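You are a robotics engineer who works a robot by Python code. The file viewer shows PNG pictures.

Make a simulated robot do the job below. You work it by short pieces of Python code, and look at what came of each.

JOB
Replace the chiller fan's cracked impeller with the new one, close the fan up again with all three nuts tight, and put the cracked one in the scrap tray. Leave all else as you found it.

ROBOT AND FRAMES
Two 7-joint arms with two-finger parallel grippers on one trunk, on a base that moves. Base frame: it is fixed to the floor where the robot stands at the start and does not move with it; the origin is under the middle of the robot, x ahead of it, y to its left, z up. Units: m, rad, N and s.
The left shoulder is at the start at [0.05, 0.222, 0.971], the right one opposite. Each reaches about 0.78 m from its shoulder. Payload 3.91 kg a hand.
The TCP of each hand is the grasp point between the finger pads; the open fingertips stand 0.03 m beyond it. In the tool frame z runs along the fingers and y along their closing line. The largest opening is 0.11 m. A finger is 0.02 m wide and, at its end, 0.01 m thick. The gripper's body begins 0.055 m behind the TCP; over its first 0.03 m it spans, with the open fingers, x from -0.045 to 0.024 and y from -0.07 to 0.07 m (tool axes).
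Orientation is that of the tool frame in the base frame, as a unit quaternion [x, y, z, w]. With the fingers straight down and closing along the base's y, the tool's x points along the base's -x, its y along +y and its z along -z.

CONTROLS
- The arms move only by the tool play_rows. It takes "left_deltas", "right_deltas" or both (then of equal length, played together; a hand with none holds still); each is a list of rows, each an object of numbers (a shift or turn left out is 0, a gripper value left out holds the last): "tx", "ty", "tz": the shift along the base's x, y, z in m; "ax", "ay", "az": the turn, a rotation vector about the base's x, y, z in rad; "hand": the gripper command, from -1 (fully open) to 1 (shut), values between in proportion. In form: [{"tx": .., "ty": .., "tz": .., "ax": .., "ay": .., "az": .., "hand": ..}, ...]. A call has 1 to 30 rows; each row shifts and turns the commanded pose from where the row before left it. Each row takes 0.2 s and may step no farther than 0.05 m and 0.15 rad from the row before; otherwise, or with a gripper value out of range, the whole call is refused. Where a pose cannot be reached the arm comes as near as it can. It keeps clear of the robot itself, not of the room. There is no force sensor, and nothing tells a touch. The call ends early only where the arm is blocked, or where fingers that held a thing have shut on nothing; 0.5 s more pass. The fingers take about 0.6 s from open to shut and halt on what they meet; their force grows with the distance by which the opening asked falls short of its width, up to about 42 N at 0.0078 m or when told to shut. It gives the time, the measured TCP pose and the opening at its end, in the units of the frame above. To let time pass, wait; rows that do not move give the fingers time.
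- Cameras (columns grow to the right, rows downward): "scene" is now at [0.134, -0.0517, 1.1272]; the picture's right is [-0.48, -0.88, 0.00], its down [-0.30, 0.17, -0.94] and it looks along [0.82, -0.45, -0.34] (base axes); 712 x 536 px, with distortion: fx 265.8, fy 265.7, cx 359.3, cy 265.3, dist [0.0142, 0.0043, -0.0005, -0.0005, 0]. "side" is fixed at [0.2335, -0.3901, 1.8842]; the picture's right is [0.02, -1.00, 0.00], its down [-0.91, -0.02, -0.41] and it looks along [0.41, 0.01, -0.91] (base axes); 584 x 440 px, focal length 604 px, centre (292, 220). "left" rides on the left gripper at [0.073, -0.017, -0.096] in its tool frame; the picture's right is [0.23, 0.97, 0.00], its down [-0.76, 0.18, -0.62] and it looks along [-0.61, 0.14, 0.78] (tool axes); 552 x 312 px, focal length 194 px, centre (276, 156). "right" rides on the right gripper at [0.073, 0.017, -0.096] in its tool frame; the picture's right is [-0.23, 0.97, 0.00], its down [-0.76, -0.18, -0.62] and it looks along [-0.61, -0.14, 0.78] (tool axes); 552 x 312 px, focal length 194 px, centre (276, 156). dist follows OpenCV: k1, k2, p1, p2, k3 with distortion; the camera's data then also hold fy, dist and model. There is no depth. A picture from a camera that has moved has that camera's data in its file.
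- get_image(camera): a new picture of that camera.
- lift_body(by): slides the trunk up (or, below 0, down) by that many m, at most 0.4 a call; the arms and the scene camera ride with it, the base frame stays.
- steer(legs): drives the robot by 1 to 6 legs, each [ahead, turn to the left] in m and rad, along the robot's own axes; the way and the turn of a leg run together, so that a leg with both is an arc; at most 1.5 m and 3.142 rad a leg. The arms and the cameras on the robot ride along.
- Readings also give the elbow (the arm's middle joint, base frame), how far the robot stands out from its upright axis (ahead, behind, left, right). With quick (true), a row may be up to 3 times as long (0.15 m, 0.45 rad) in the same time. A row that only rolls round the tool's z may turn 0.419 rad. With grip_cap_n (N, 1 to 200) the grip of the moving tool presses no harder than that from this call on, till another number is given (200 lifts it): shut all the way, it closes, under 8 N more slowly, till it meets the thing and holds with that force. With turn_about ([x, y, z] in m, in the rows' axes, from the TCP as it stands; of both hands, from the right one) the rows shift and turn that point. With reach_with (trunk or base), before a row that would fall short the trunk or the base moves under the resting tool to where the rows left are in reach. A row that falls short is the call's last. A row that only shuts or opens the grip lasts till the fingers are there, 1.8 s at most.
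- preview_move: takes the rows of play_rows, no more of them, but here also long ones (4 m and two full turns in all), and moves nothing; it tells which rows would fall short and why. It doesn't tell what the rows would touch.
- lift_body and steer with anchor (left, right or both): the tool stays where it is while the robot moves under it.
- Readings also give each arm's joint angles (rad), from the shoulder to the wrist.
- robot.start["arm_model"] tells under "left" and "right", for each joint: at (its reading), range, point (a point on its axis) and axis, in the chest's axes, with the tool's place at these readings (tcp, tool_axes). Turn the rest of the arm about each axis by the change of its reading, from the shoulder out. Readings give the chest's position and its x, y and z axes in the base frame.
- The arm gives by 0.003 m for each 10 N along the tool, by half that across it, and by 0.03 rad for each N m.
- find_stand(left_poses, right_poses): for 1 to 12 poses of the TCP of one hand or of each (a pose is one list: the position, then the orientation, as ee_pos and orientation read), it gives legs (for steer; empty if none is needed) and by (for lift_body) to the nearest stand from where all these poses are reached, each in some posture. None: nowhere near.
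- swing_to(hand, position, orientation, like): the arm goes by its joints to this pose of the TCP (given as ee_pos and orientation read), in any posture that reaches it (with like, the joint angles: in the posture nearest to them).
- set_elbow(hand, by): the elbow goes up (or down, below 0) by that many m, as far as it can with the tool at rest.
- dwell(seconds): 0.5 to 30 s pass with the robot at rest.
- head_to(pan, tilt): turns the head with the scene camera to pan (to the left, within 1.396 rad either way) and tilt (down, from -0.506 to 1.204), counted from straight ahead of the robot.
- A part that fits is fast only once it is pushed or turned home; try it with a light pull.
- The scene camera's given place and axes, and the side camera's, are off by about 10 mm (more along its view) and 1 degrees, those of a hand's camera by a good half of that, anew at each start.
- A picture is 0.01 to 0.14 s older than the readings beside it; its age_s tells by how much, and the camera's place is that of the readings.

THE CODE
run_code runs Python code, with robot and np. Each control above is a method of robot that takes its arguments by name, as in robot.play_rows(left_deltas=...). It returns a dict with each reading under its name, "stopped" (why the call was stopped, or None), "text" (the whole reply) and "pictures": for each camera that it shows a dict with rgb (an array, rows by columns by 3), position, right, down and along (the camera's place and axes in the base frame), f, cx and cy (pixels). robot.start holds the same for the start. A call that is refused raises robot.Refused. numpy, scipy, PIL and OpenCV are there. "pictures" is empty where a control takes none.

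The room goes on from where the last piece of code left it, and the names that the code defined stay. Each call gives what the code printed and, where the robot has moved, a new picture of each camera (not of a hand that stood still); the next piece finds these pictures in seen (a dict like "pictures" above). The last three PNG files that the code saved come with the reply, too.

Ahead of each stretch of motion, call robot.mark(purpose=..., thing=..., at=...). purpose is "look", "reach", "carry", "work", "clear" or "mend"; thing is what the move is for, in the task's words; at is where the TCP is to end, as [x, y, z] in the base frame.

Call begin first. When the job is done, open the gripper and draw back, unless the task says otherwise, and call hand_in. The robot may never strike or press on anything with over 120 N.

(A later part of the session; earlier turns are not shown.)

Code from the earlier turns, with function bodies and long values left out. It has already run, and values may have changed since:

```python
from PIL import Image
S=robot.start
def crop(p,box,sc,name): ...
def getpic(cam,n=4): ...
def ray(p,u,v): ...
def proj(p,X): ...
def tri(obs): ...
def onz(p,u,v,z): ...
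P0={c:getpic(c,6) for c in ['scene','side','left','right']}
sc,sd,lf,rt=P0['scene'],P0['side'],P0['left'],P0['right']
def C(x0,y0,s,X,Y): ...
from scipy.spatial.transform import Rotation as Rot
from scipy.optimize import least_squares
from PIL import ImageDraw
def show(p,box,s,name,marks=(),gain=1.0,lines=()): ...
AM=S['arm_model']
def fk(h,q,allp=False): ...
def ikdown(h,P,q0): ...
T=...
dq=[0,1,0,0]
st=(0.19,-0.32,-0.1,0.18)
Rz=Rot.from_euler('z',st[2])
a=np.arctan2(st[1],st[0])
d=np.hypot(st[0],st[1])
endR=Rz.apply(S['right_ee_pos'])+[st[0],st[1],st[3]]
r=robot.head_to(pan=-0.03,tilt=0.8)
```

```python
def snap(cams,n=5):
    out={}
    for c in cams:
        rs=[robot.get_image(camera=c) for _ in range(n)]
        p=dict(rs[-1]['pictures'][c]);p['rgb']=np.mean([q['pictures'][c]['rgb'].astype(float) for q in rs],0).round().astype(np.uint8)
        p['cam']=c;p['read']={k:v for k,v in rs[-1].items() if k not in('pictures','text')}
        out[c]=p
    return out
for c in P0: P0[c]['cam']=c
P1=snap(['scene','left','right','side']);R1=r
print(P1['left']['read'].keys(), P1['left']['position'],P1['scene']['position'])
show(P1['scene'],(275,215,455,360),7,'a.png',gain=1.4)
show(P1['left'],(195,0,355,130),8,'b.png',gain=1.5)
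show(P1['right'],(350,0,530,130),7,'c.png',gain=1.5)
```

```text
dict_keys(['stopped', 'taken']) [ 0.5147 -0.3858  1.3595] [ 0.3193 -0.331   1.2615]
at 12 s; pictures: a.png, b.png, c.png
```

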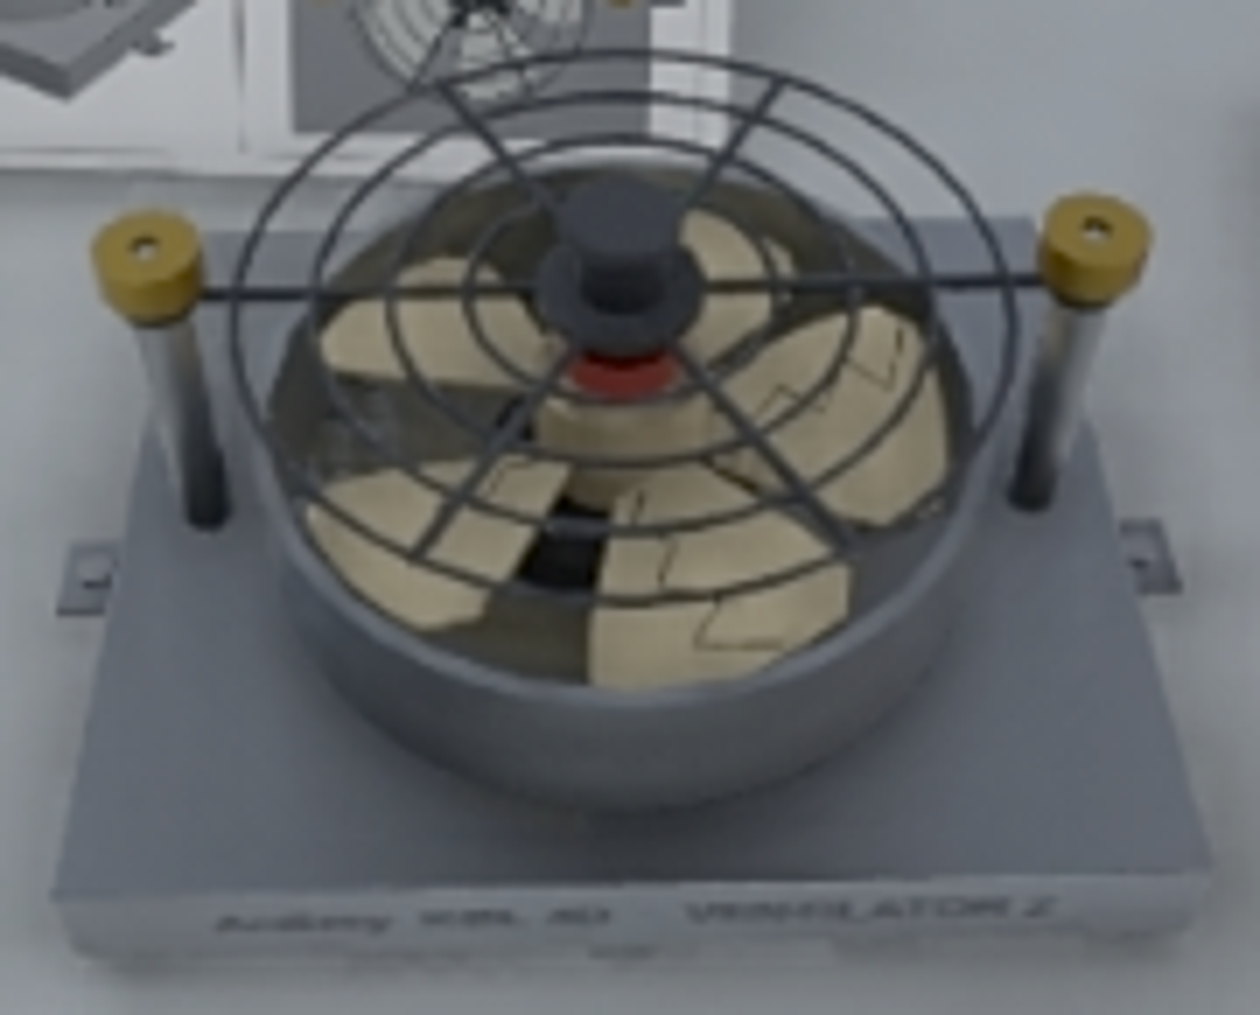

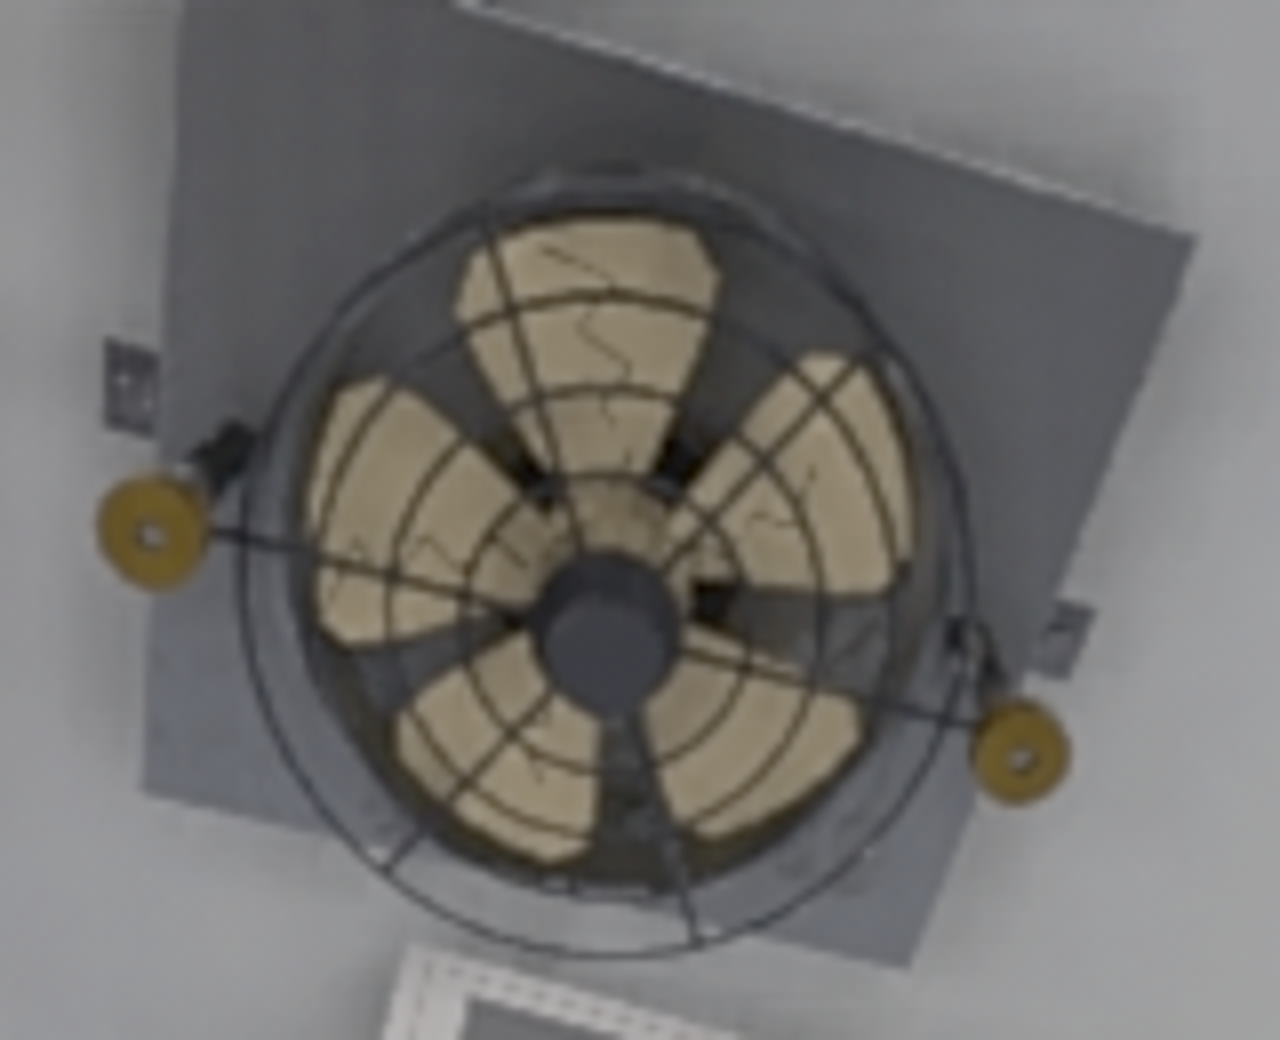

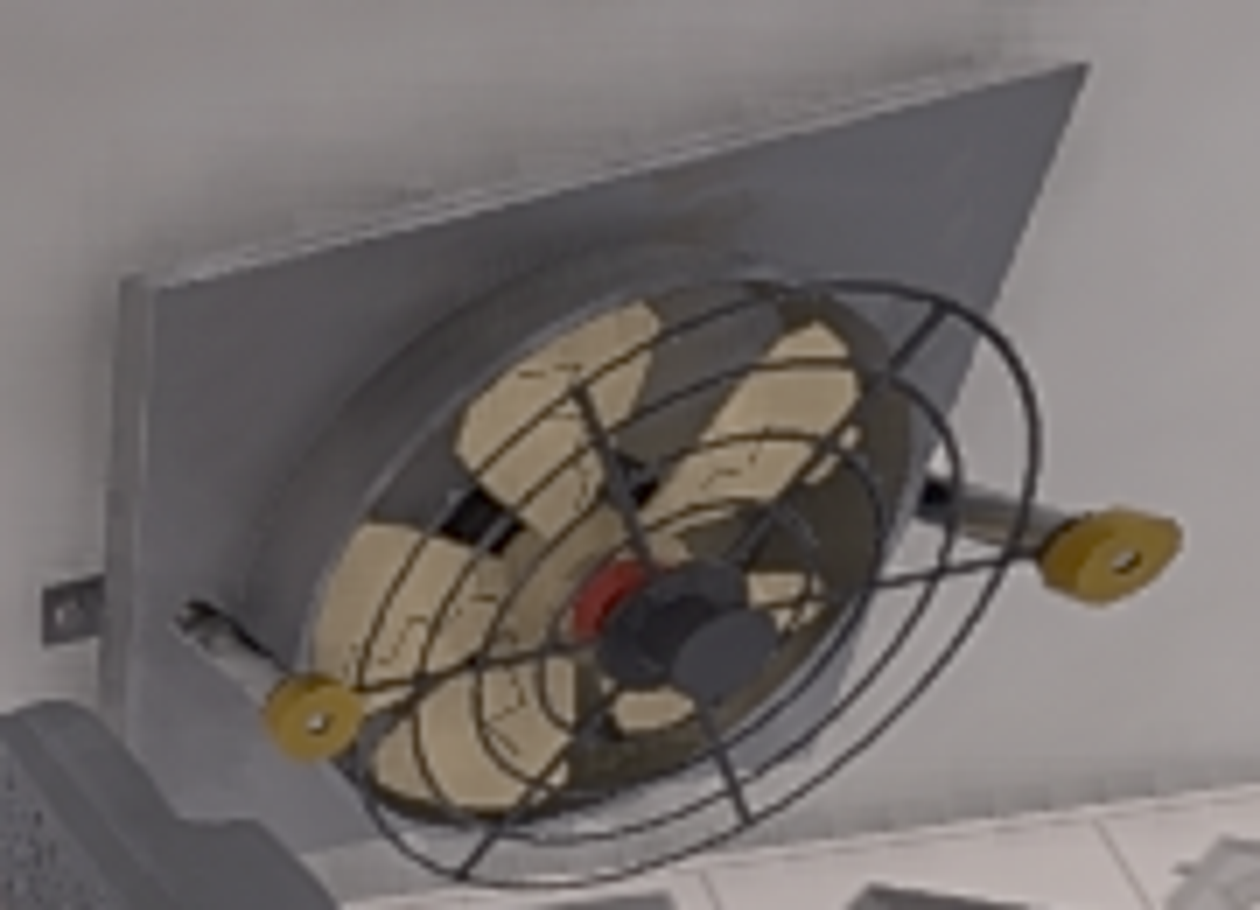

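```python
def sheet(items,name,w=40,s=10,cols=3,gain=1.6):
    # items: (pic,x0,y0[,marks])
    n=len(items);W=w*s;rows=(n+cols-1)//cols
    im=Image.new('RGB',(W*min(cols,n),W*rows))
    for i,it in enumerate(items):
        p,x0,y0=it[:3]
        im.paste(show(p,(x0,y0,x0+w,y0+w),s,None,marks=it[3] if len(it)>3 else (),gain=gain,lines=it[4] if len(it)>4 else ()),(W*(i%cols),W*(i//cols)))
    im.save(name)
sheet([(P1['left'],165,95),(P1['left'],325,128),(P1['left'],400,65),(P1['right'],180,125),(P1['right'],335,95),(P1['scene'],130,295)],'a.png')
sheet([(P0['left'],165,95),(P0['left'],325,128),(P0['right'],440,155),(P0['right'],180,125),(P0['right'],335,95),(P0['scene'],55,255)],'b.png')
sheet([(P0['scene'],230,225),(P0['scene'],475,220),(P0['scene'],540,205),(P1['scene'],270,10),(P1['scene'],435,10),(P1['side'],490,245)],'c.png')
print(P1['left']['read'])
```

```text
{'stopped': None, 'taken': ''}
at 12 s; pictures: a.png, b.png, c.png
```

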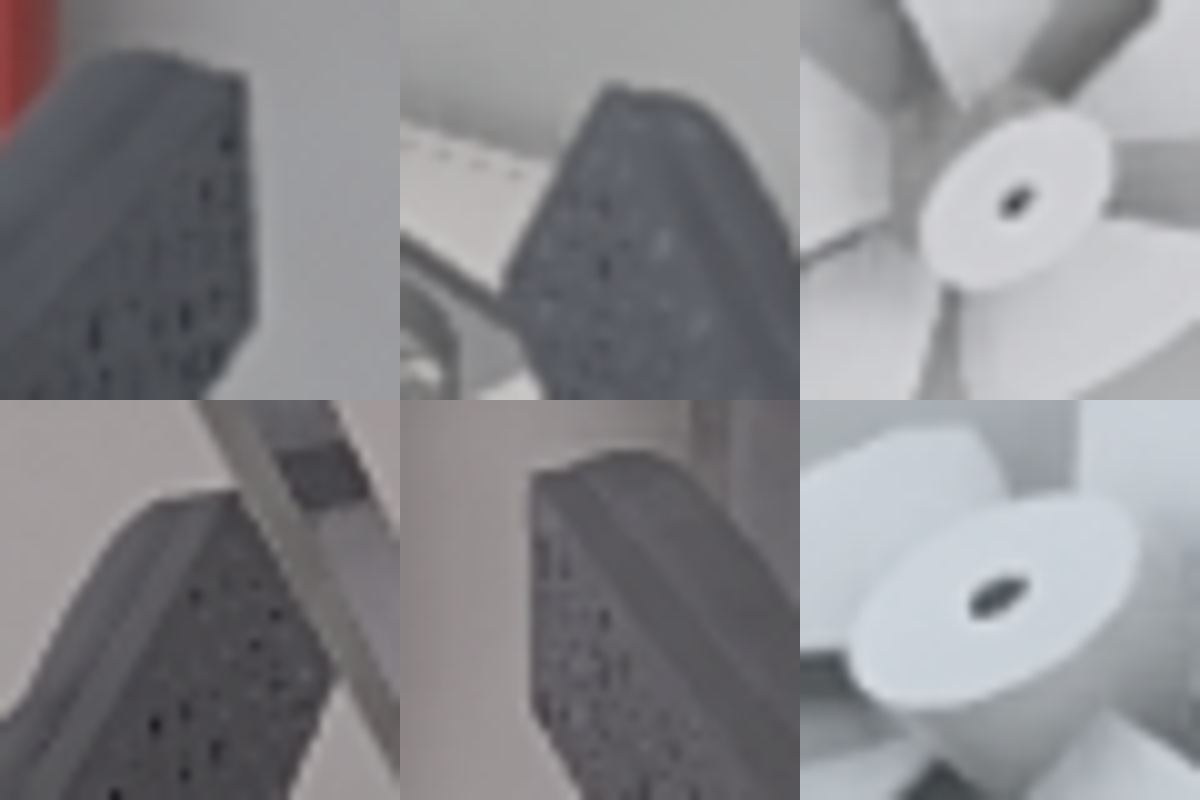

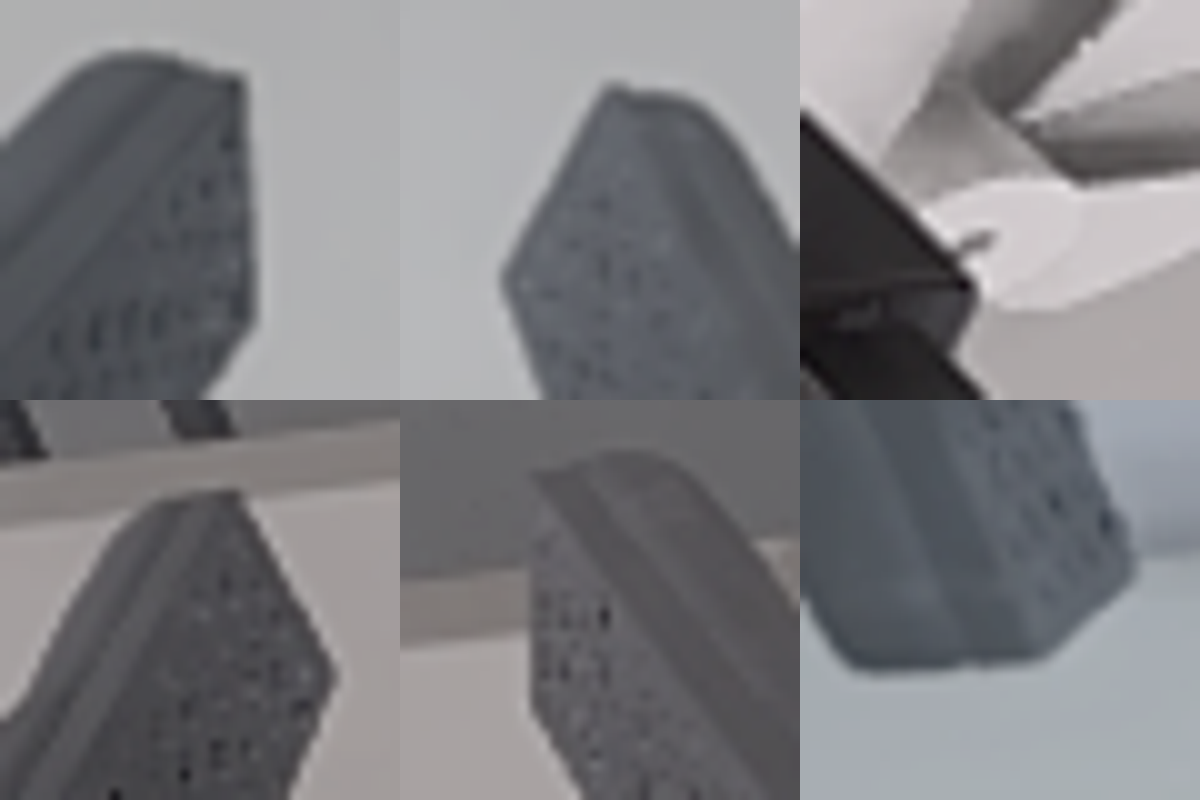

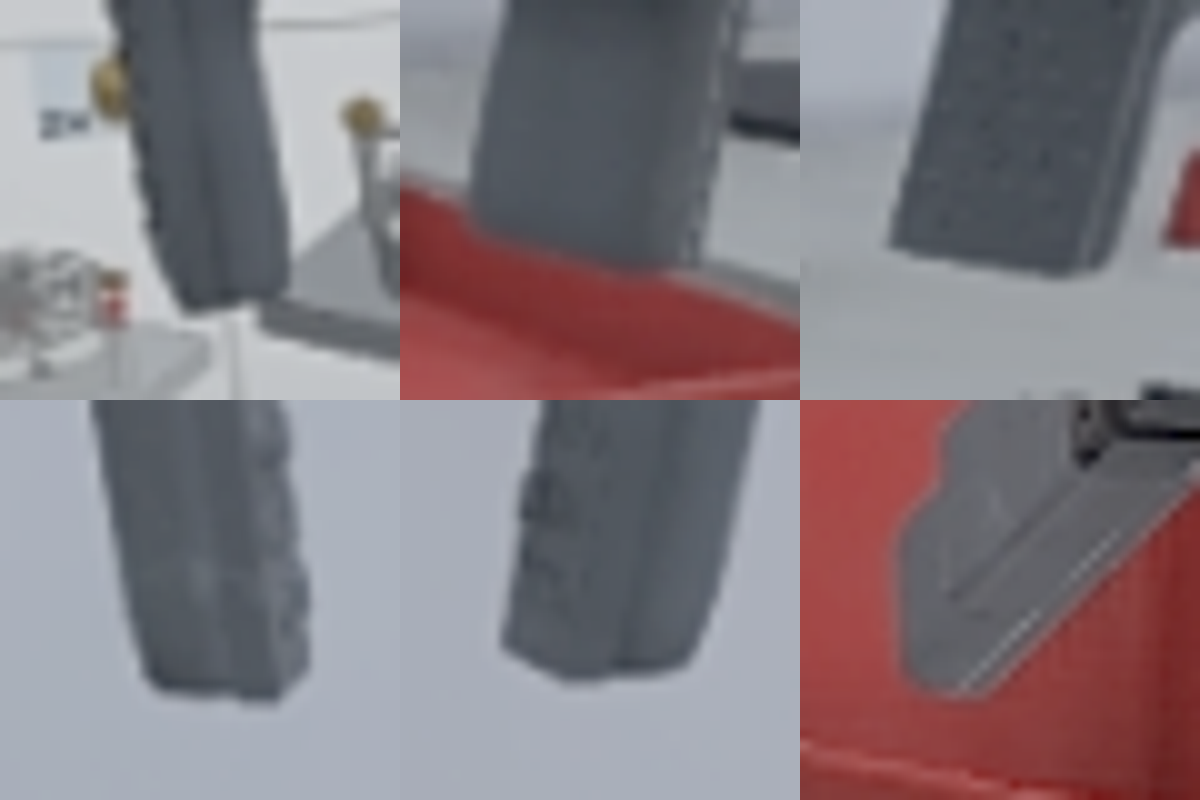

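```python
def camR(p): 
    M=np.array([p['right'],p['down'],p['along']]).T;U,_,Vt=np.linalg.svd(M);return U@Vt
NOM={}
for h in ['left','right']:
    L=[]
    for rd,p in [(S,P0[h]),(R1,P1[h])]:
        R=Rot.from_quat(rd[h+'_orientation']).as_matrix();t=np.array(rd[h+'_ee_pos'])
        L.append((R.T@(p['position']-t),R.T@camR(p)));print(h,L[-1][0],Rot.from_matrix(L[-1][1]).as_rotvec())
    NOM[h]=(np.mean([l[0] for l in L],0),Rot.from_matrix([l[1] for l in L]).mean().as_matrix())
V={'sc0':P0['scene'],'sd':P0['side'],'l0':P0['left'],'r0':P0['right'],'sc1':P1['scene'],'l1':P1['left'],'r1':P1['right']}
OBS=[]
def add(v,box,d,sig=0.4):
    for k,(X,Y) in d.items(): OBS.append((v,k,np.array(C(*box,X,Y)),sig))
add('sc0',(300,215,7),dict(nutL=(231,211),nutR=(829,140),knob=(551,150),FL=(295,662),FR=(1062,500),BL=(97,393),FLb=(298,752),FRb=(1056,580),tLf=(125,615),tLb=(105,576)))
add('sc0',(130,280,8),dict(imp=(597,326)))
add('sd',(190,160,6),dict(nutL=(177,318),nutR=(946,398),knob=(560,348),FL=(80,781),FR=(962,878),BL=(197,126),BR=(1012,207),sBL=(438,122),sBR=(745,153),sFL=(368,618),sFR=(690,657),tLf=(71,502),tLb=(82,430),tRf=(1050,606),tRb=(1055,532)))
add('sd',(30,195,9),dict(imp=(473,459)))
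add('l0',(200,120,10),dict(imp=(542,553)))
add('l0',(0,70,6),dict(FL=(797,298),FLb=(853,256),sFL=(218,467),sBR=(75,778)),0.6)
add('r0',(80,70,4),dict(FL=(1099,402),FLb=(1086,368),FR=(632,447),FRb=(637,411)),0.6)
add('r0',(440,155,10),dict(imp=(177,242)),0.6)
add('sc1',(275,215,7),dict(nutL=(145,248),nutR=(1097,229),knob=(617,215),FL=(51,895),FR=(1215,868),BR=(1031,217),sBL=(440,85),sBR=(783,80),sFL=(414,559),sFR=(850,551),tLf=(56,615),tLb=(69,543),tRf=(1183,593),tRb=(1163,520)))
add('sc1',(130,295,10),dict(imp=(198,196)))
add('l1',(195,0,8),dict(nutL=(1021,759),nutR=(151,537),knob=(603,655),FL=(1198,237),BL=(910,968),BR=(140,790),sBL=(699,944),sBR=(384,869),sFL=(878,344),sFR=(484,216),tLf=(1097,608),tLb=(1070,680),tRf=(105,338),tRb=(103,428)))
add('l1',(400,65,10),dict(imp=(217,202)))
add('r1',(350,0,7),dict(nutL=(1127,557),nutR=(319,720),knob=(727,657),FL=(1089,64),FR=(155,291),sBL=(749,823),sBR=(461,877),sFL=(947,303),sFR=(578,392),tRf=(42,588),tRb=(42,645)))
FING={'left':[((-1,-1),(189.6,102.2),0.11),((1,-1),(190.9,127.2),0.11),((-1,1),(346,136),0.11),((1,1),(335,156.2),0.11)],
'right':[((-1,-1),(203.9,133.9),0.11),((1,-1),(213.9,152.5),0.11),((-1,1),(348.1,102.3),0.11),((1,1),(348.1,126),0.11)]}
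def pose(rd,h): return np.array(rd[h+'_ee_pos']),Rot.from_quat(rd[h+'_orientation']).as_matrix()
FOBS=[('sc0',pose(S,'left'),(1,1),(79,281.2),.11),('sc0',pose(S,'left'),(-1,1),(88.8,272.8),.11),('sc0',pose(S,'left'),(1,-1),(248.5,256.4),.11),
('sc0',pose(S,'right'),(-1,-1),(548.8,229.7),.11),('sc0',pose(S,'right'),(1,-1),(566.8,233),.11),('sc0',pose(S,'right'),(1,1),(504.8,246.8),.11),
('sc1',pose(R1,'left'),(1,1),(297.8,40.3),.11),('sc1',pose(R1,'left'),(-1,1),(301.2,37),.11),('sc1',pose(R1,'left'),(1,-1),(451.3,38.3),.11),('sc1',pose(R1,'left'),(-1,-1),(445,35),.11)]
CAMS=['scene','side','left','right']
def corr(p,e,n=None):
    R=camR(p);q=dict(p)
    t=p['position']+R@e[:3];R=R@Rot.from_rotvec(e[3:6]).as_matrix()
    if n is not None: t=t+n[:3];R=Rot.from_rotvec(n[3:]).as_matrix()@R
    q['position']=t;q['right'],q['down'],q['along']=R.T
    q['f']=p['f']*(1+e[6])
    if 'fy' in p:q['fy']=p['fy']*(1+e[6])
    return q
LM={};PRI=[]
def BA(verbose=True):
    global E,LM,VN,FP
    names=sorted({o[1] for o in OBS});vs=list(V)
    for k in names:
        if k not in LM: LM[k]=tri([(V[o[0]],*o[2]) for o in OBS if o[1]==k])[0]
    x0=np.r_[np.zeros(28+6*len(vs)+3),np.concatenate([LM[k] for k in names])]
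    def un(x):
        return dict(zip(CAMS,x[:28].reshape(4,7))),dict(zip(vs,x[28:28+6*len(vs)].reshape(-1,6))),x[28+6*len(vs):31+6*len(vs)],dict(zip(names,x[31+6*len(vs):].reshape(-1,3)))
    def f(x):
        E,N,fp,L=un(x);res=[]
        Vc={v:corr(V[v],E[V[v]['cam']],N[v]) for v in vs}
        for v,k,uv,s in OBS: res+=list((proj(Vc[v],L[k])-uv)/s)
        fpt=lambda sg,w:np.array([sg[0]*(0.01+fp[0]),sg[1]*(w/2+fp[1]),0.03+fp[2]])
        for h in FING:
            t,R=NOM[h];p=corr(dict(position=t,right=R[:,0],down=R[:,1],along=R[:,2],f=194.1,cx=276,cy=156),E[h])
            for sg,uv,w in FING[h]: res+=list((proj(p,fpt(sg,w))-uv)/0.35)
        for v,(t,R),sg,uv,w in FOBS: res+=list((proj(Vc[v],t+R@fpt(sg,w))-uv)/1.2)
        for c in CAMS:
            s=1 if c in('scene','side') else .6
            res+=list(E[c]/np.array([.007*s,.007*s,.012*s,.012*s,.012*s,.012*s,.004]))
        for v in vs: res+=list(N[v]/np.array(([.002,.002,.0007] if v.endswith('0') and len(v)<4 and v in('sc0','l0','r0') else [.0005]*3)+[.002]*3))
        res+=list(fp/0.0007)
        for g in [('FL','FR','BL','BR'),('nutL','nutR'),('sFL','sFR','sBL','sBR'),('FLb','FRb'),('tLf','tLb','tRf','tRb')]:
            z=np.array([L[k][2] for k in g]);res+=list((z-z.mean())/0.0004)
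        res+=list(((L['nutL']+L['nutR'])/2-L['knob'])[:2]/0.0007)
        for fn in PRI: res+=list(np.atleast_1d(fn(L)))
        return np.array(res)
    r=least_squares(f,x0,loss='soft_l1',f_scale=2,x_scale=0.01)
    E,VN,FP,L=un(r.x);LM.update(L)
    sd_=un(np.sqrt(np.diag(np.linalg.inv(r.jac.T@r.jac))))
    if verbose:
        for c in CAMS: print(c,E[c])
        print('fp',FP,'rms',np.sqrt(np.mean(r.fun**2)))
        for k in names:
            if verbose is True or k in verbose: print(k,LM[k],sd_[3][k])
        for i,o in enumerate(OBS):
            e=r.fun[2*i:2*i+2]
            if np.linalg.norm(e)>2.5: print('bad',o[:2],e*o[3])
BA()
```

```text
left [ 0.0734 -0.0173 -0.095 ] [-0.5667 -0.4503  1.2862]
left [ 0.0726 -0.0197 -0.0971] [-0.5666 -0.4502  1.2896]
right [ 0.0731  0.0157 -0.0956] [-0.4785 -0.6028  1.7236]
right [ 0.0732  0.0166 -0.0966] [-0.4784 -0.6029  1.7226]
scene [-0.0028 -0.0087  0.0101 -0.0087 -0.0019  0.004   0.0008]
side [-0.0026 -0.0012 -0.0114 -0.0044  0.0073  0.0053 -0.0012]
left [ 0.0067 -0.0036  0.0067 -0.0103 -0.0025 -0.0087 -0.0033]
right [ 0.0013  0.0004 -0.0039  0.0016  0.0011  0.0067  0.0004]
fp [-0.0194 -0.0002  0.    ] rms 2.5321087499479162
BL [ 0.7609 -0.2559  0.8785] [0.0021 0.0012 0.0015]
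BR [ 0.7352 -0.513   0.8786] [0.002  0.0011 0.0015]
FL [ 0.5453 -0.2342  0.8787] [0.0015 0.0009 0.0015]
FLb [ 0.5454 -0.2337  0.8512] [0.0022 0.0012 0.0019]
FR [ 0.519  -0.491   0.8787] [0.0015 0.0009 0.0015]
FRb [ 0.5173 -0.4908  0.8512] [0.0024 0.0022 0.002 ]
imp [ 0.6258 -0.0107  0.8799] [0.0019 0.0013 0.0016]
knob [ 0.6398 -0.3735  0.9805] [0.0015 0.0008 0.0014]
nutL [ 0.6508 -0.2662  0.973 ] [0.0015 0.0009 0.0014]
nutR [ 0.629  -0.4808  0.973 ] [0.0014 0.0008 0.0014]
sBL [ 0.722  -0.3366  0.9572] [0.0017 0.0009 0.0014]
sBR [ 0.7127 -0.4259  0.9571] [0.0016 0.0009 0.0014]
sFL [ 0.5681 -0.3214  0.9572] [0.0014 0.0008 0.0014]
sFR [ 0.5585 -0.4103  0.9569] [0.0014 0.0007 0.0014]
tLb [ 0.6677 -0.2232  0.851 ] [0.0019 0.0011 0.0017]
tLf [ 0.6439 -0.2213  0.8506] [0.0018 0.0011 0.0017]
tRb [ 0.637  -0.5256  0.8508] [0.0018 0.001  0.0017]
tRf [ 0.6132 -0.5233  0.8507] [0.0018 0.001  0.0017]
at 12 s; pictures: none, as the robot has not moved
```

```python
for h in FING: FING[h]=[((-sg[0],sg[1]),uv,w) for sg,uv,w in FING[h]]
NOM['left']=(np.array([.073,-.017,-.096]),NOM['left'][1]);NOM['right']=(np.array([.073,.017,-.096]),NOM['right'][1])
BA()
for rd,P in [(S,P0),(R1,P1)]:
  for h in ['left','right']:
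    p,R=fk(h,rd[h+'_joint angles']);Cx=np.array(rd['chest axes']).T
    t,Rr=pose(rd,h)
    print(h,'fk',Cx@p+rd['chest position'],'read',t,'cam',P[h]['position']-Rr@NOM[h][0])
print(seen['left']['position'],P1['left']['position'])
print(robot.preview_move(left_deltas=[{'tx':0.0}])['text'])
```

```text
scene [-0.0019 -0.0066  0.0084 -0.0069 -0.003   0.0028  0.0001]
side [-0.0022 -0.0008 -0.0128 -0.0059  0.0077  0.0037 -0.0013]
left [ 0.0052 -0.0031  0.0045 -0.0062 -0.0016 -0.0088 -0.0013]
right [ 0.0007  0.0011 -0.0059  0.0043 -0.0002  0.0051  0.0007]
fp [-0.0003  0.0005  0.    ] rms 0.506197851286199
BL [ 0.758  -0.2566  0.8788] [0.0017 0.001  0.0013]
BR [ 0.7328 -0.5137  0.879 ] [0.0016 0.0011 0.0013]
FL [ 0.5425 -0.2351  0.879 ] [0.0012 0.0007 0.0012]
FLb [ 0.5426 -0.2348  0.8513] [0.0019 0.0011 0.0017]
FR [ 0.5166 -0.4919  0.879 ] [0.0012 0.0008 0.0012]
FRb [ 0.5151 -0.4921  0.8513] [0.0021 0.0021 0.0018]
imp [ 0.6227 -0.0116  0.8799] [0.0016 0.001  0.0014]
knob [ 0.6374 -0.3743  0.9807] [0.0011 0.0007 0.0012]
nutL [ 0.6483 -0.2669  0.9732] [0.0011 0.0007 0.0012]
nutR [ 0.6269 -0.4817  0.9732] [0.0011 0.0007 0.0012]
sBL [ 0.7196 -0.3373  0.9573] [0.0013 0.0008 0.0012]
sBR [ 0.7105 -0.4266  0.9572] [0.0013 0.0008 0.0012]
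sFL [ 0.5656 -0.3222  0.9574] [0.001  0.0006 0.0011]
sFR [ 0.5562 -0.4112  0.9572] [0.001  0.0006 0.0012]
tLb [ 0.6648 -0.224   0.8514] [0.0015 0.0009 0.0014]
tLf [ 0.6409 -0.2222  0.851 ] [0.0014 0.0009 0.0014]
tRb [ 0.6346 -0.5266  0.8512] [0.0014 0.0009 0.0014]
tRf [ 0.6108 -0.5243  0.8511] [0.0014 0.0009 0.0014]
left fk [ 0.4029 -0.0206  1.0833] read [ 0.4034 -0.0204  1.0836] cam [ 0.403  -0.0207  1.0826]
right fk [ 0.3026 -0.3537  1.0861] read [ 0.3038 -0.3534  1.0865] cam [ 0.3037 -0.3547  1.0861]
left fk [ 0.5874 -0.3739  1.2625] read [ 0.5888 -0.3727  1.2624] cam [ 0.5889 -0.3754  1.2635]
right fk [ 0.4568 -0.6961  1.2659] read [ 0.4584 -0.6967  1.2659] cam [ 0.4581 -0.697   1.2665]
[ 0.5147 -0.3858  1.3595] [ 0.5147 -0.3858  1.3595]
every row is in reach
at 12 s; pictures: scene, side
```

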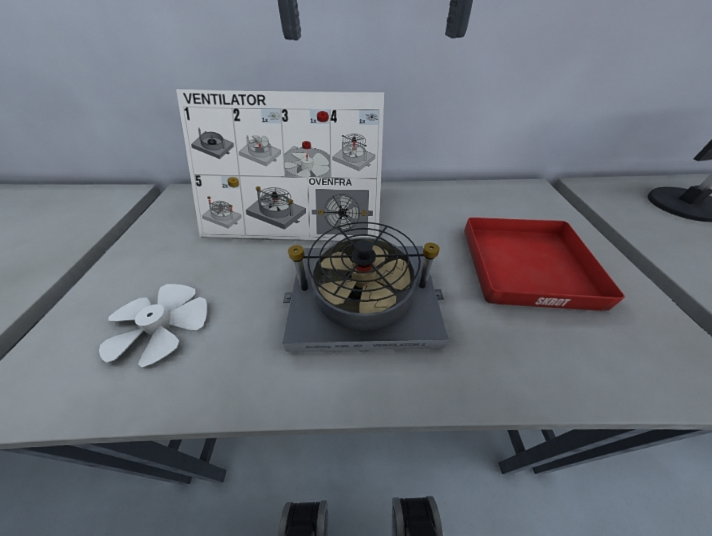

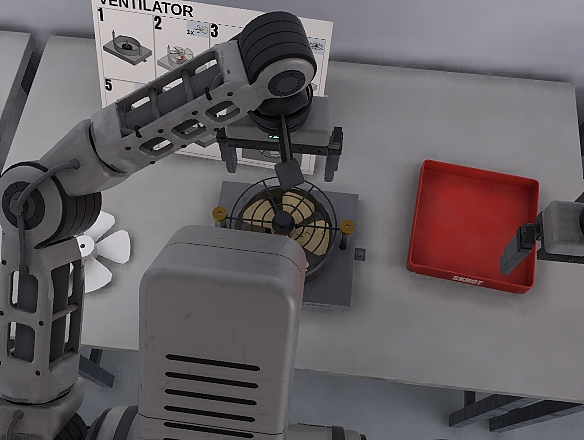

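```python
RD=Rot.from_quat([0,1,0,0])
def quat(yaw): return [float(x) for x in (Rot.from_euler('z',yaw)*RD).as_quat()]
def hv(w): return float(np.clip(1-2*w/0.11,-1,1))
CH=(np.array([0.1885,-0.316,1.151]),Rot.from_euler('z',-0.0927).as_matrix())
CMD={'left':np.array([0.5884,-0.374,1.2627,-0.0915]),'right':np.array([0.4578,-0.6966,1.2661,-0.092])}
LOG=[]
def rep(r,h):
    t,R=pose(r,h);p,Rf=fk(h,r[h+'_joint angles']);pf=CH[1]@p+np.r_[CH[0][:2],r['chest position'][2]]
    e=Rot.from_matrix(R)*(Rot.from_euler('z',CMD[h][3])*RD).inv()
    LOG.append((h,CMD[h].copy(),t,pf,r))
    print(h,'t=%.1f'%r['time'],'cmd',CMD[h],'d(mm)',((t-CMD[h][:3])*1e3).round(1),'fk',((pf-CMD[h][:3])*1e3).round(1),'drot',e.as_rotvec().round(3),'w',r[h+'_width'],'q',r[h+'_joint angles'],'chest',r['chest position'],'STOP' if r['stopped'] else '',r['stopped'] or '')
def mkrows(h,wps,hand=None,step=0.04,rstep=0.14,n=None,hand_at=0,smooth=True):
    # smooth path through way points (x,y,z,yaw)
    P=np.array([CMD[h]]+[np.array(w,float) for w in wps])
    d=np.diff(P,axis=0);c=np.maximum(np.linalg.norm(d[:,:3],axis=1)/step,np.abs(d[:,3])/rstep)+1e-9
    s=np.r_[0,np.cumsum(c)]
    if n is None: n=max(1,int(np.ceil(s[-1]+(1 if smooth and s[-1]>1 else 0))))
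    w=np.ones(n)
    if smooth and n>2: w[0]=w[-1]=0.5
    u=np.r_[0,np.cumsum(w)]/w.sum()*s[-1]
    Q=np.array([np.interp(u,s,P[:,i]) for i in range(4)]).T
    rows=[]
    for i,dq in enumerate(np.diff(Q,axis=0)):
        row=dict(tx=float(dq[0]),ty=float(dq[1]),tz=float(dq[2]),az=float(dq[3]))
        if hand is not None and i>=hand_at: row['hand']=hv(hand)
        rows.append(row)
    return rows
def play(h,rows,**kw):
    global last
    for i in range(0,len(rows),30):
        ch=rows[i:i+30]
        r=robot.play_rows(**{h+'_deltas':ch},**kw)
        CMD[h]=CMD[h]+np.array([[x.get(k,0) for k in('tx','ty','tz','az')] for x in ch]).sum(0)
        last=r;rep(r,h)
        if r['stopped']: print(r['text']);raise RuntimeError('stopped')
    return r
def go(h,wps,purpose=None,thing=None,cap=None,**kw):
    if purpose: robot.mark(purpose=purpose,thing=thing,at=[float(x) for x in wps[-1][:3]])
    return play(h,mkrows(h,wps,**kw),**({'grip_cap_n':cap} if cap else {}))
def yaw_for(h,P,j7,q0):
    q,e=ikdown(h,CH[1].T@(np.array(P)-CH[0]),np.array(q0));q[6]=0
    R=CH[1]@fk(h,q)[1];y0=np.arctan2(-R[1,0],-R[0,0]);q[6]=j7
    return y0+(j7 if h=='left' else -j7),q
print(yaw_for('left',CMD['left'][:3],1.204,R1['left_joint angles']))
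y,q=yaw_for('left',[*LM['nutL'][:2],1.02],-2.7,R1['left_joint angles']);print(y,q)
rows=mkrows('left',[[*LM['nutL'][:2],1.025,y]],hand=0.05,rstep=0.148)
print(len(rows),robot.preview_move(left_deltas=rows)['text'])
```

```text
(np.float64(-0.08848095056384908), array([ 2.1721,  0.0331, -1.3842,  1.0682,  2.0438, -2.0071,  1.204 ]))
-3.9410408891712096 [ 1.7507  0.4942 -1.6165  1.6439  1.7316 -1.599  -2.7   ]
28 every row is in reach
at 12 s; pictures: scene, side
```

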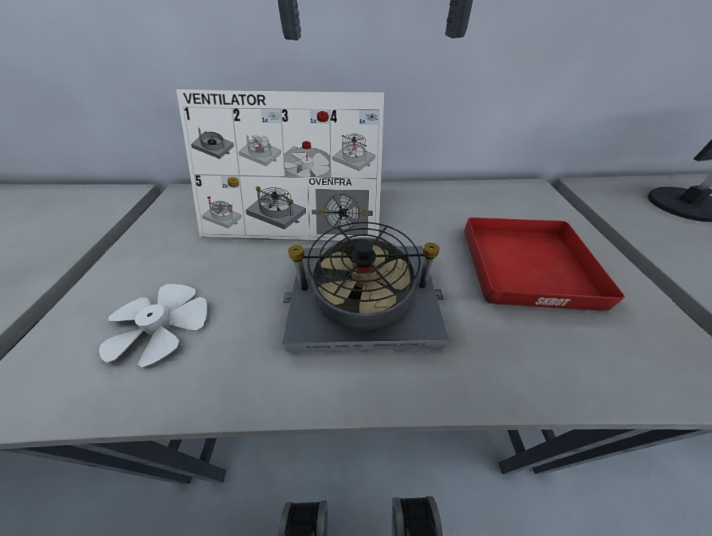

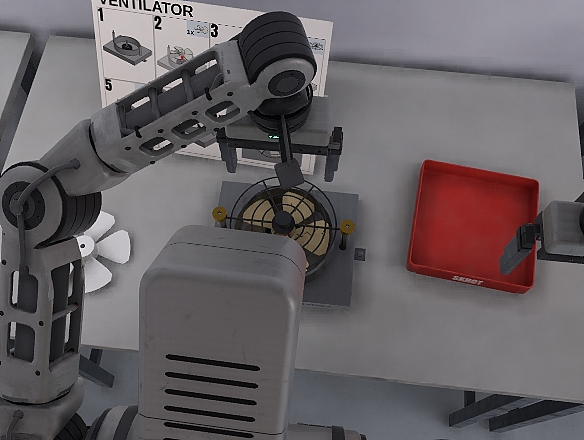

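```python
r=go('left',[[*LM['nutL'][:2],1.025,y]],'reach','left guard nut',hand=0.05,rstep=0.148)
R2=r;P2=snap(['left','scene','right'])
def handcam(h,p,t,R):
    q=dict(p);q['position']=t+R@NOM[h][0];M=R@NOM[h][1];q['right'],q['down'],q['along']=M.T;return q
def best(r,h,p=None):
    t,R=pose(r,h);pf,Rf=fk(h,r[h+'_joint angles']);pf=CH[1]@pf+np.r_[CH[0][:2],r['chest position'][2]]
    ts=[t,pf]
    if p is not None:
        R=Rot.from_matrix([R,camR(p)@NOM[h][1].T]).mean().as_matrix();ts.append(p['position']-R@NOM[h][0])
    return np.mean(ts,0),R
def cc(p): return corr(p,E[p['cam']])
V['l2']=handcam('left',P2['left'],*best(r,'left',P2['left']))
show(P2['left'],(0,0,552,312),2.6,'a.png',marks=[proj(cc(V['l2']),X) for X in LM.values()],gain=1.5)
```

```text
left t=17.8 cmd [ 0.6483 -0.2669  1.025  -3.941 ] d(mm) [ 0.1 -0.1 -1. ] fk [-0.8  0.4 -1.1] drot [ 0.002 -0.001  0.   ] w 0.0498 q [1.656, 0.492, -1.475, 1.644, 1.656, -1.702, -2.688] chest [0.1892, -0.3164, 1.1499]
at 18 s; pictures: scene, left, side, a.png
```

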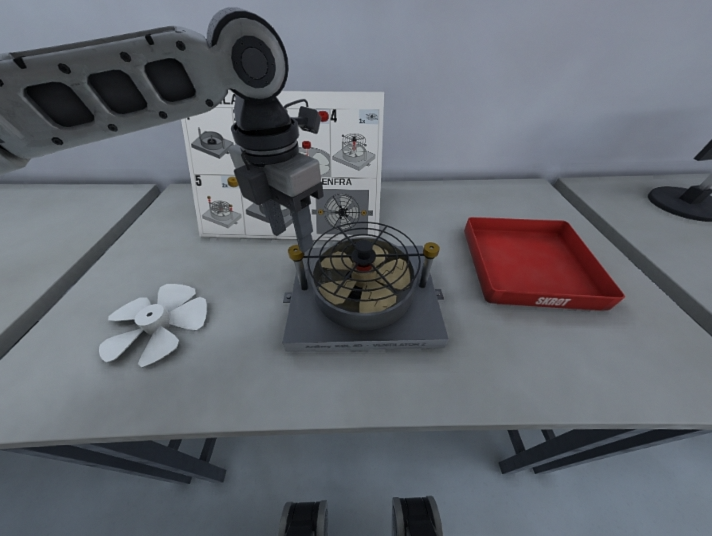

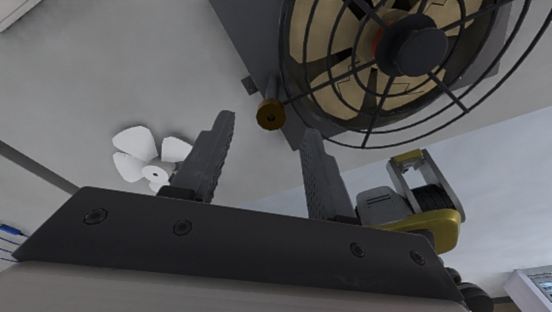

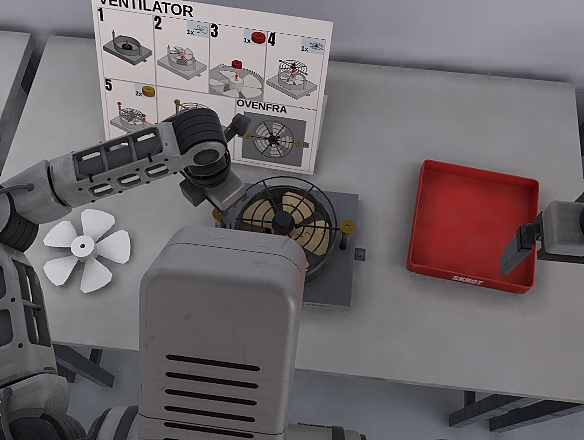

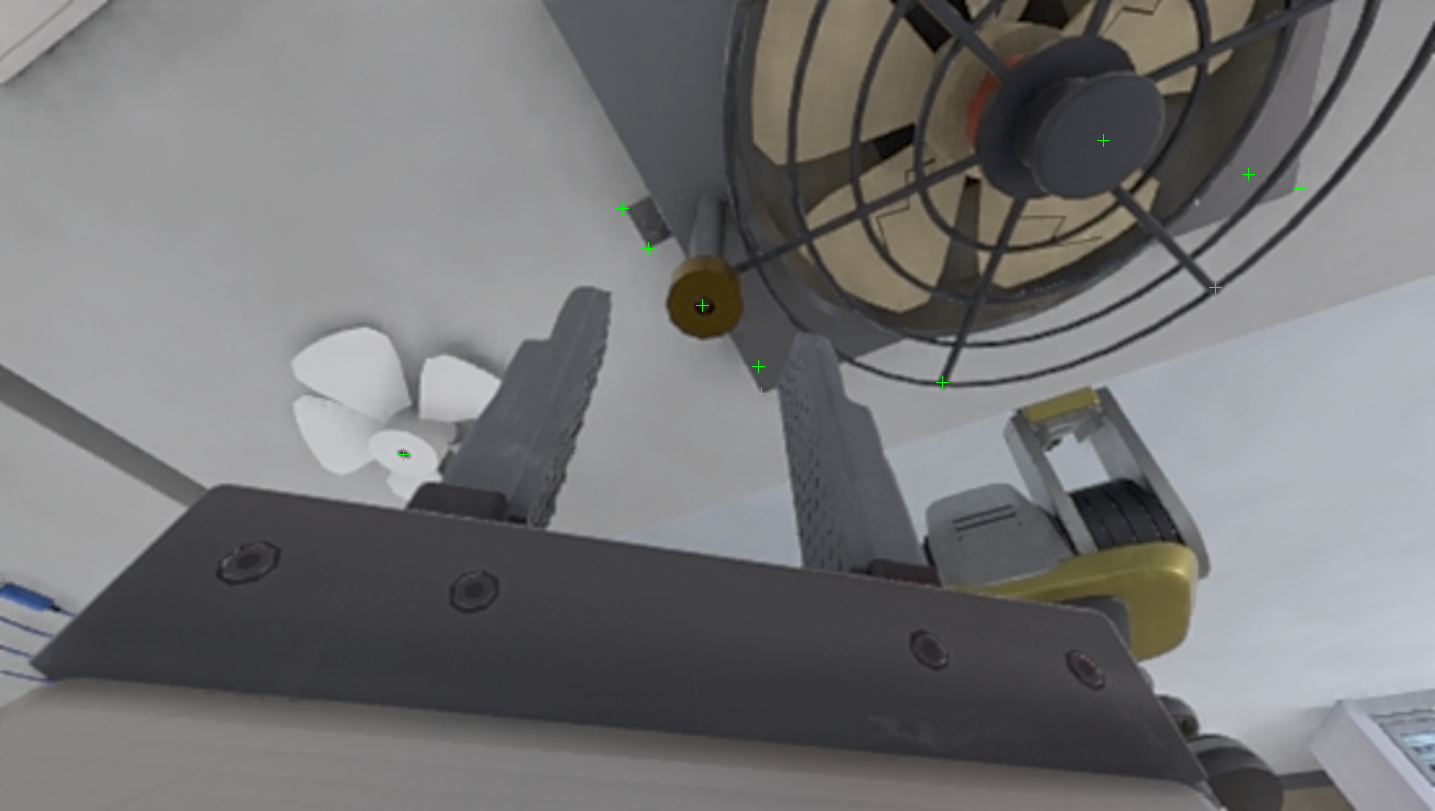

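```python
def circ(p,c,r,n=48):
    a=np.linspace(0,2*np.pi,n+1);return proj(p,np.array(c)+r*np.c_[np.cos(a),np.sin(a),0*a])
q=cc(V['l2']);c=LM['nutL']
show(P2['left'],(235,70,325,160),12,'a.png',gain=2.2)
show(P2['left'],(235,70,325,160),12,'b.png',gain=2.2,lines=[circ(q,c,.013),circ(q,c-[0,0,.012],.013),circ(q,c,.0035)])
sheet([(P2['left'],135,155),(P2['left'],345,127),(P2['left'],447,90),(P2['left'],480,52),(P2['scene'],262,208),(P2['scene'],285,228)],'c.png')
```

```text
at 18 s; pictures: a.png, b.png, c.png
```

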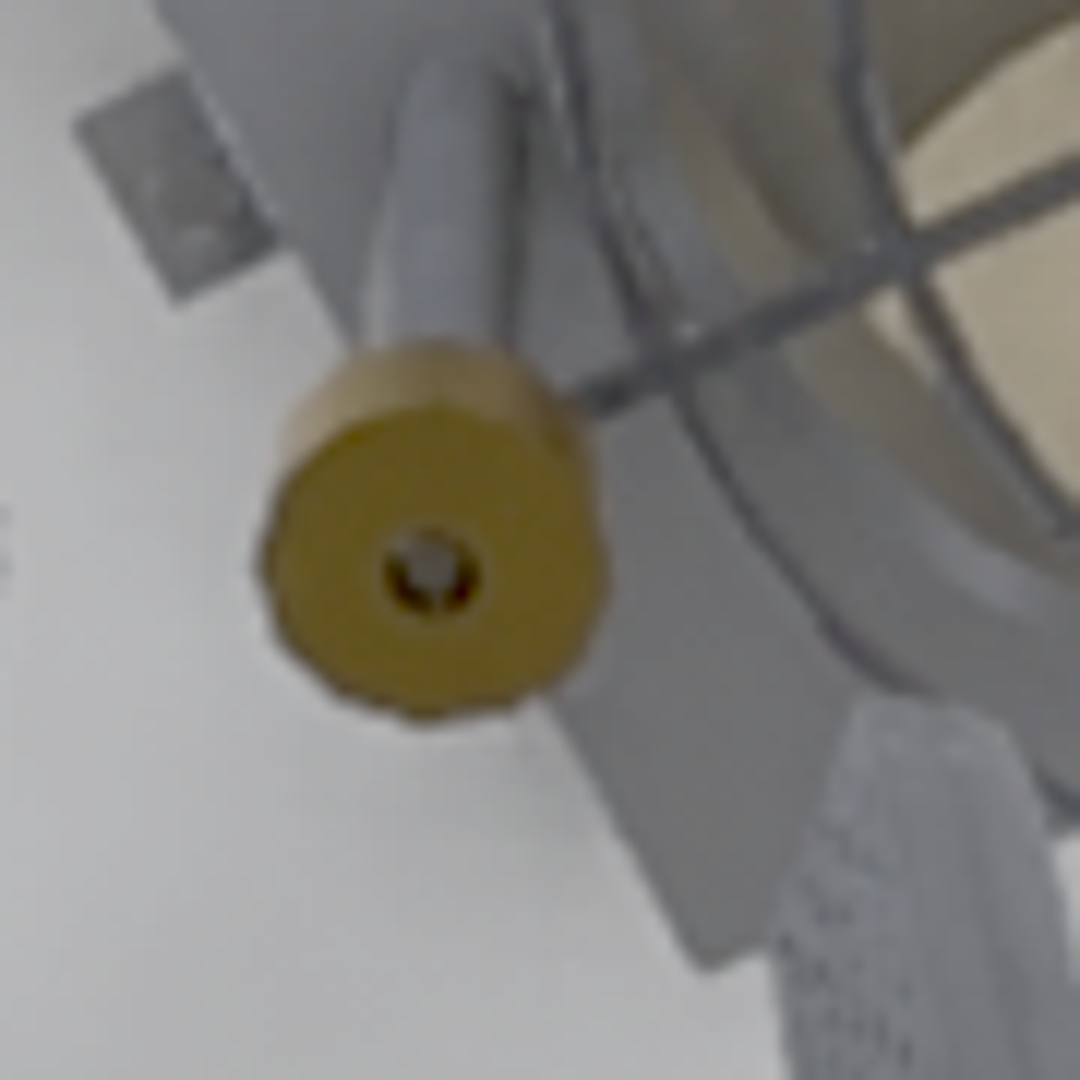

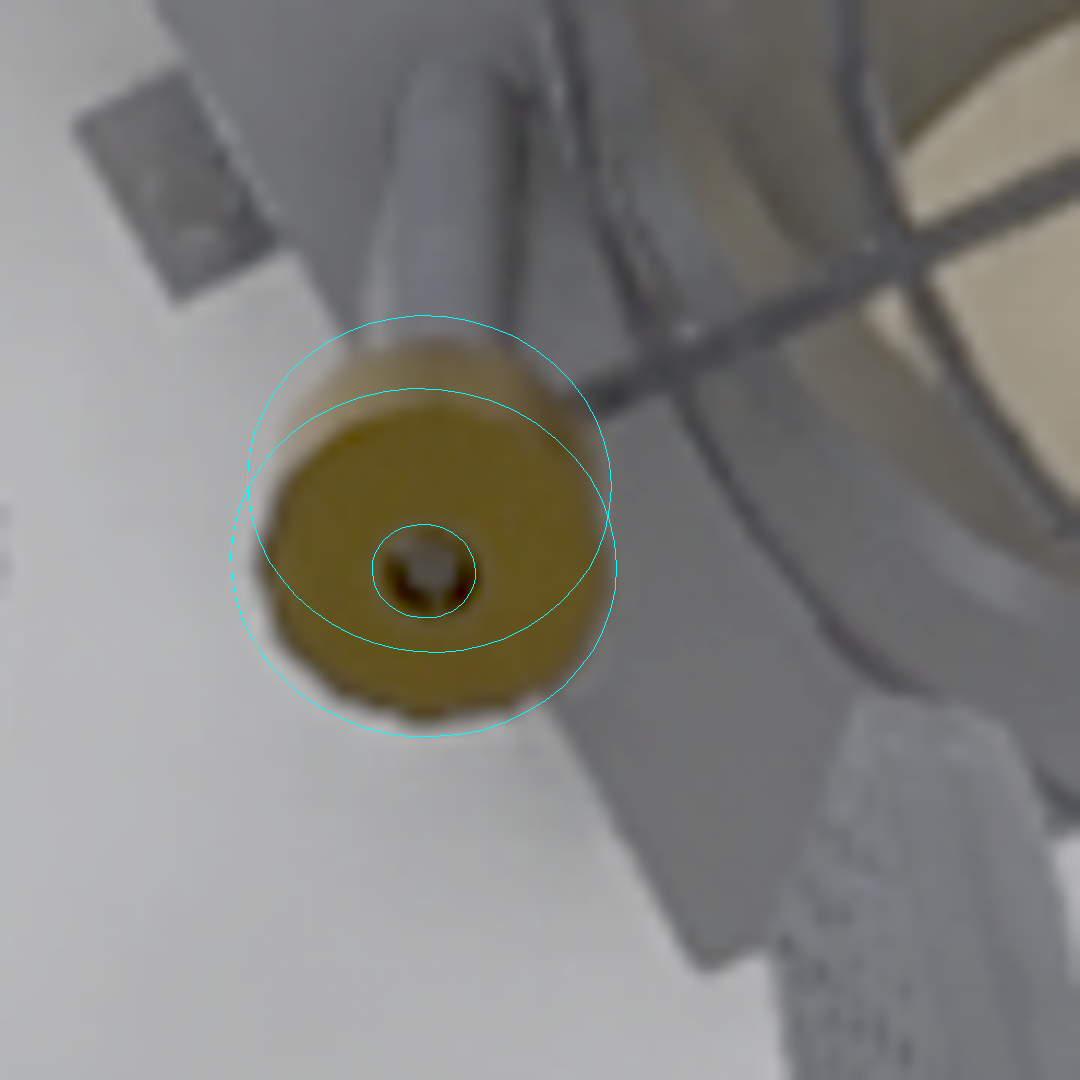

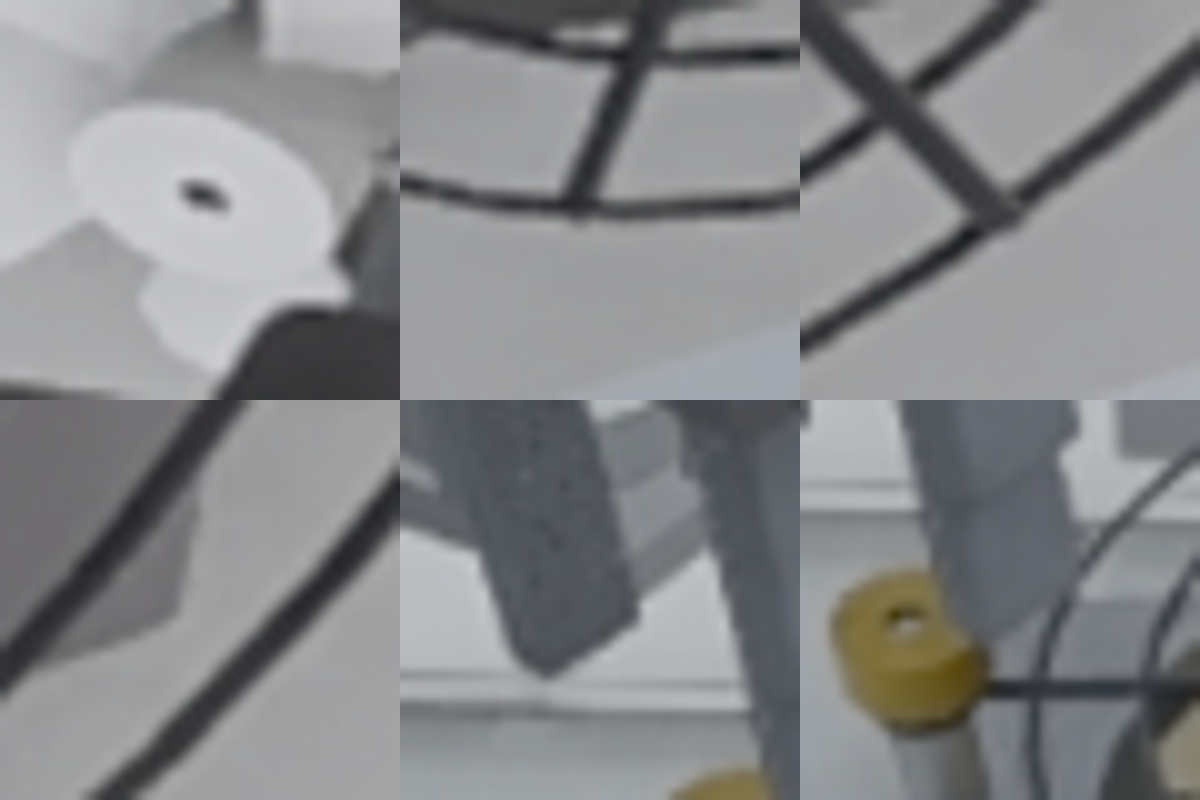

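```python
add('l2',(235,70,12),dict(nutL=(431,571),tLb=(69,122),tLf=(176,310),FL=(700,977)),0.3)
add('l2',(135,155,10),dict(imp=(204,196)));add('l2',(345,127,10),dict(sFL=(179,209)));add('l2',(447,90,10),dict(sFR=(200,213)));add('l2',(480,52,10),dict(FR=(178,220)))
BA(['nutL','nutR','knob','imp','sFL','FL','FLb','tLf'])
q=cc(V['l2']);c=LM['nutL']
for XY in [(253,568),(608,572),(425,724),(340,696),(518,710)]:
    d=onz(q,*C(235,70,12,*XY),c[2])-onz(q,*C(235,70,12,431,571),c[2]);print(np.hypot(*d[:2]).round(4),(np.degrees(np.arctan2(d[1],d[0])-CMD['left'][3])%30).round(1))
```

```text
scene [-0.0023 -0.0066  0.0078 -0.008  -0.0014  0.0029  0.0012]
side [-0.0028 -0.001  -0.0126 -0.0068  0.0085  0.0045 -0.0012]
left [ 0.0051 -0.0029  0.0039 -0.0047 -0.0008 -0.009  -0.0006]
right [ 0.0009  0.0014 -0.0063  0.006  -0.0014  0.0049  0.0009]
fp [-0.0003  0.0007  0.0001] rms 0.5202542906796845
FL [ 0.5418 -0.2354  0.8788] [0.0006 0.0005 0.001 ]
FLb [ 0.5419 -0.235   0.8513] [0.0016 0.001  0.0016]
imp [ 0.6224 -0.0118  0.8795] [0.0009 0.0008 0.0011]
knob [ 0.6369 -0.3745  0.9804] [0.0007 0.0005 0.0011]
nutL [ 0.6479 -0.2671  0.9727] [0.0005 0.0005 0.001 ]
nutR [ 0.6263 -0.4819  0.9728] [0.0007 0.0006 0.001 ]
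sFL [ 0.5647 -0.3225  0.9576] [0.0006 0.0005 0.001 ]
tLf [ 0.6404 -0.2224  0.8507] [0.0007 0.0006 0.0012]
bad ('l1', 'sFL') [ 0.3364 -0.9901]
0.0121 12.7
0.012 13.4
0.0121 10.5
0.0118 9.6
0.0124 12.3
at 18 s; pictures: none, as the robot has not moved
```

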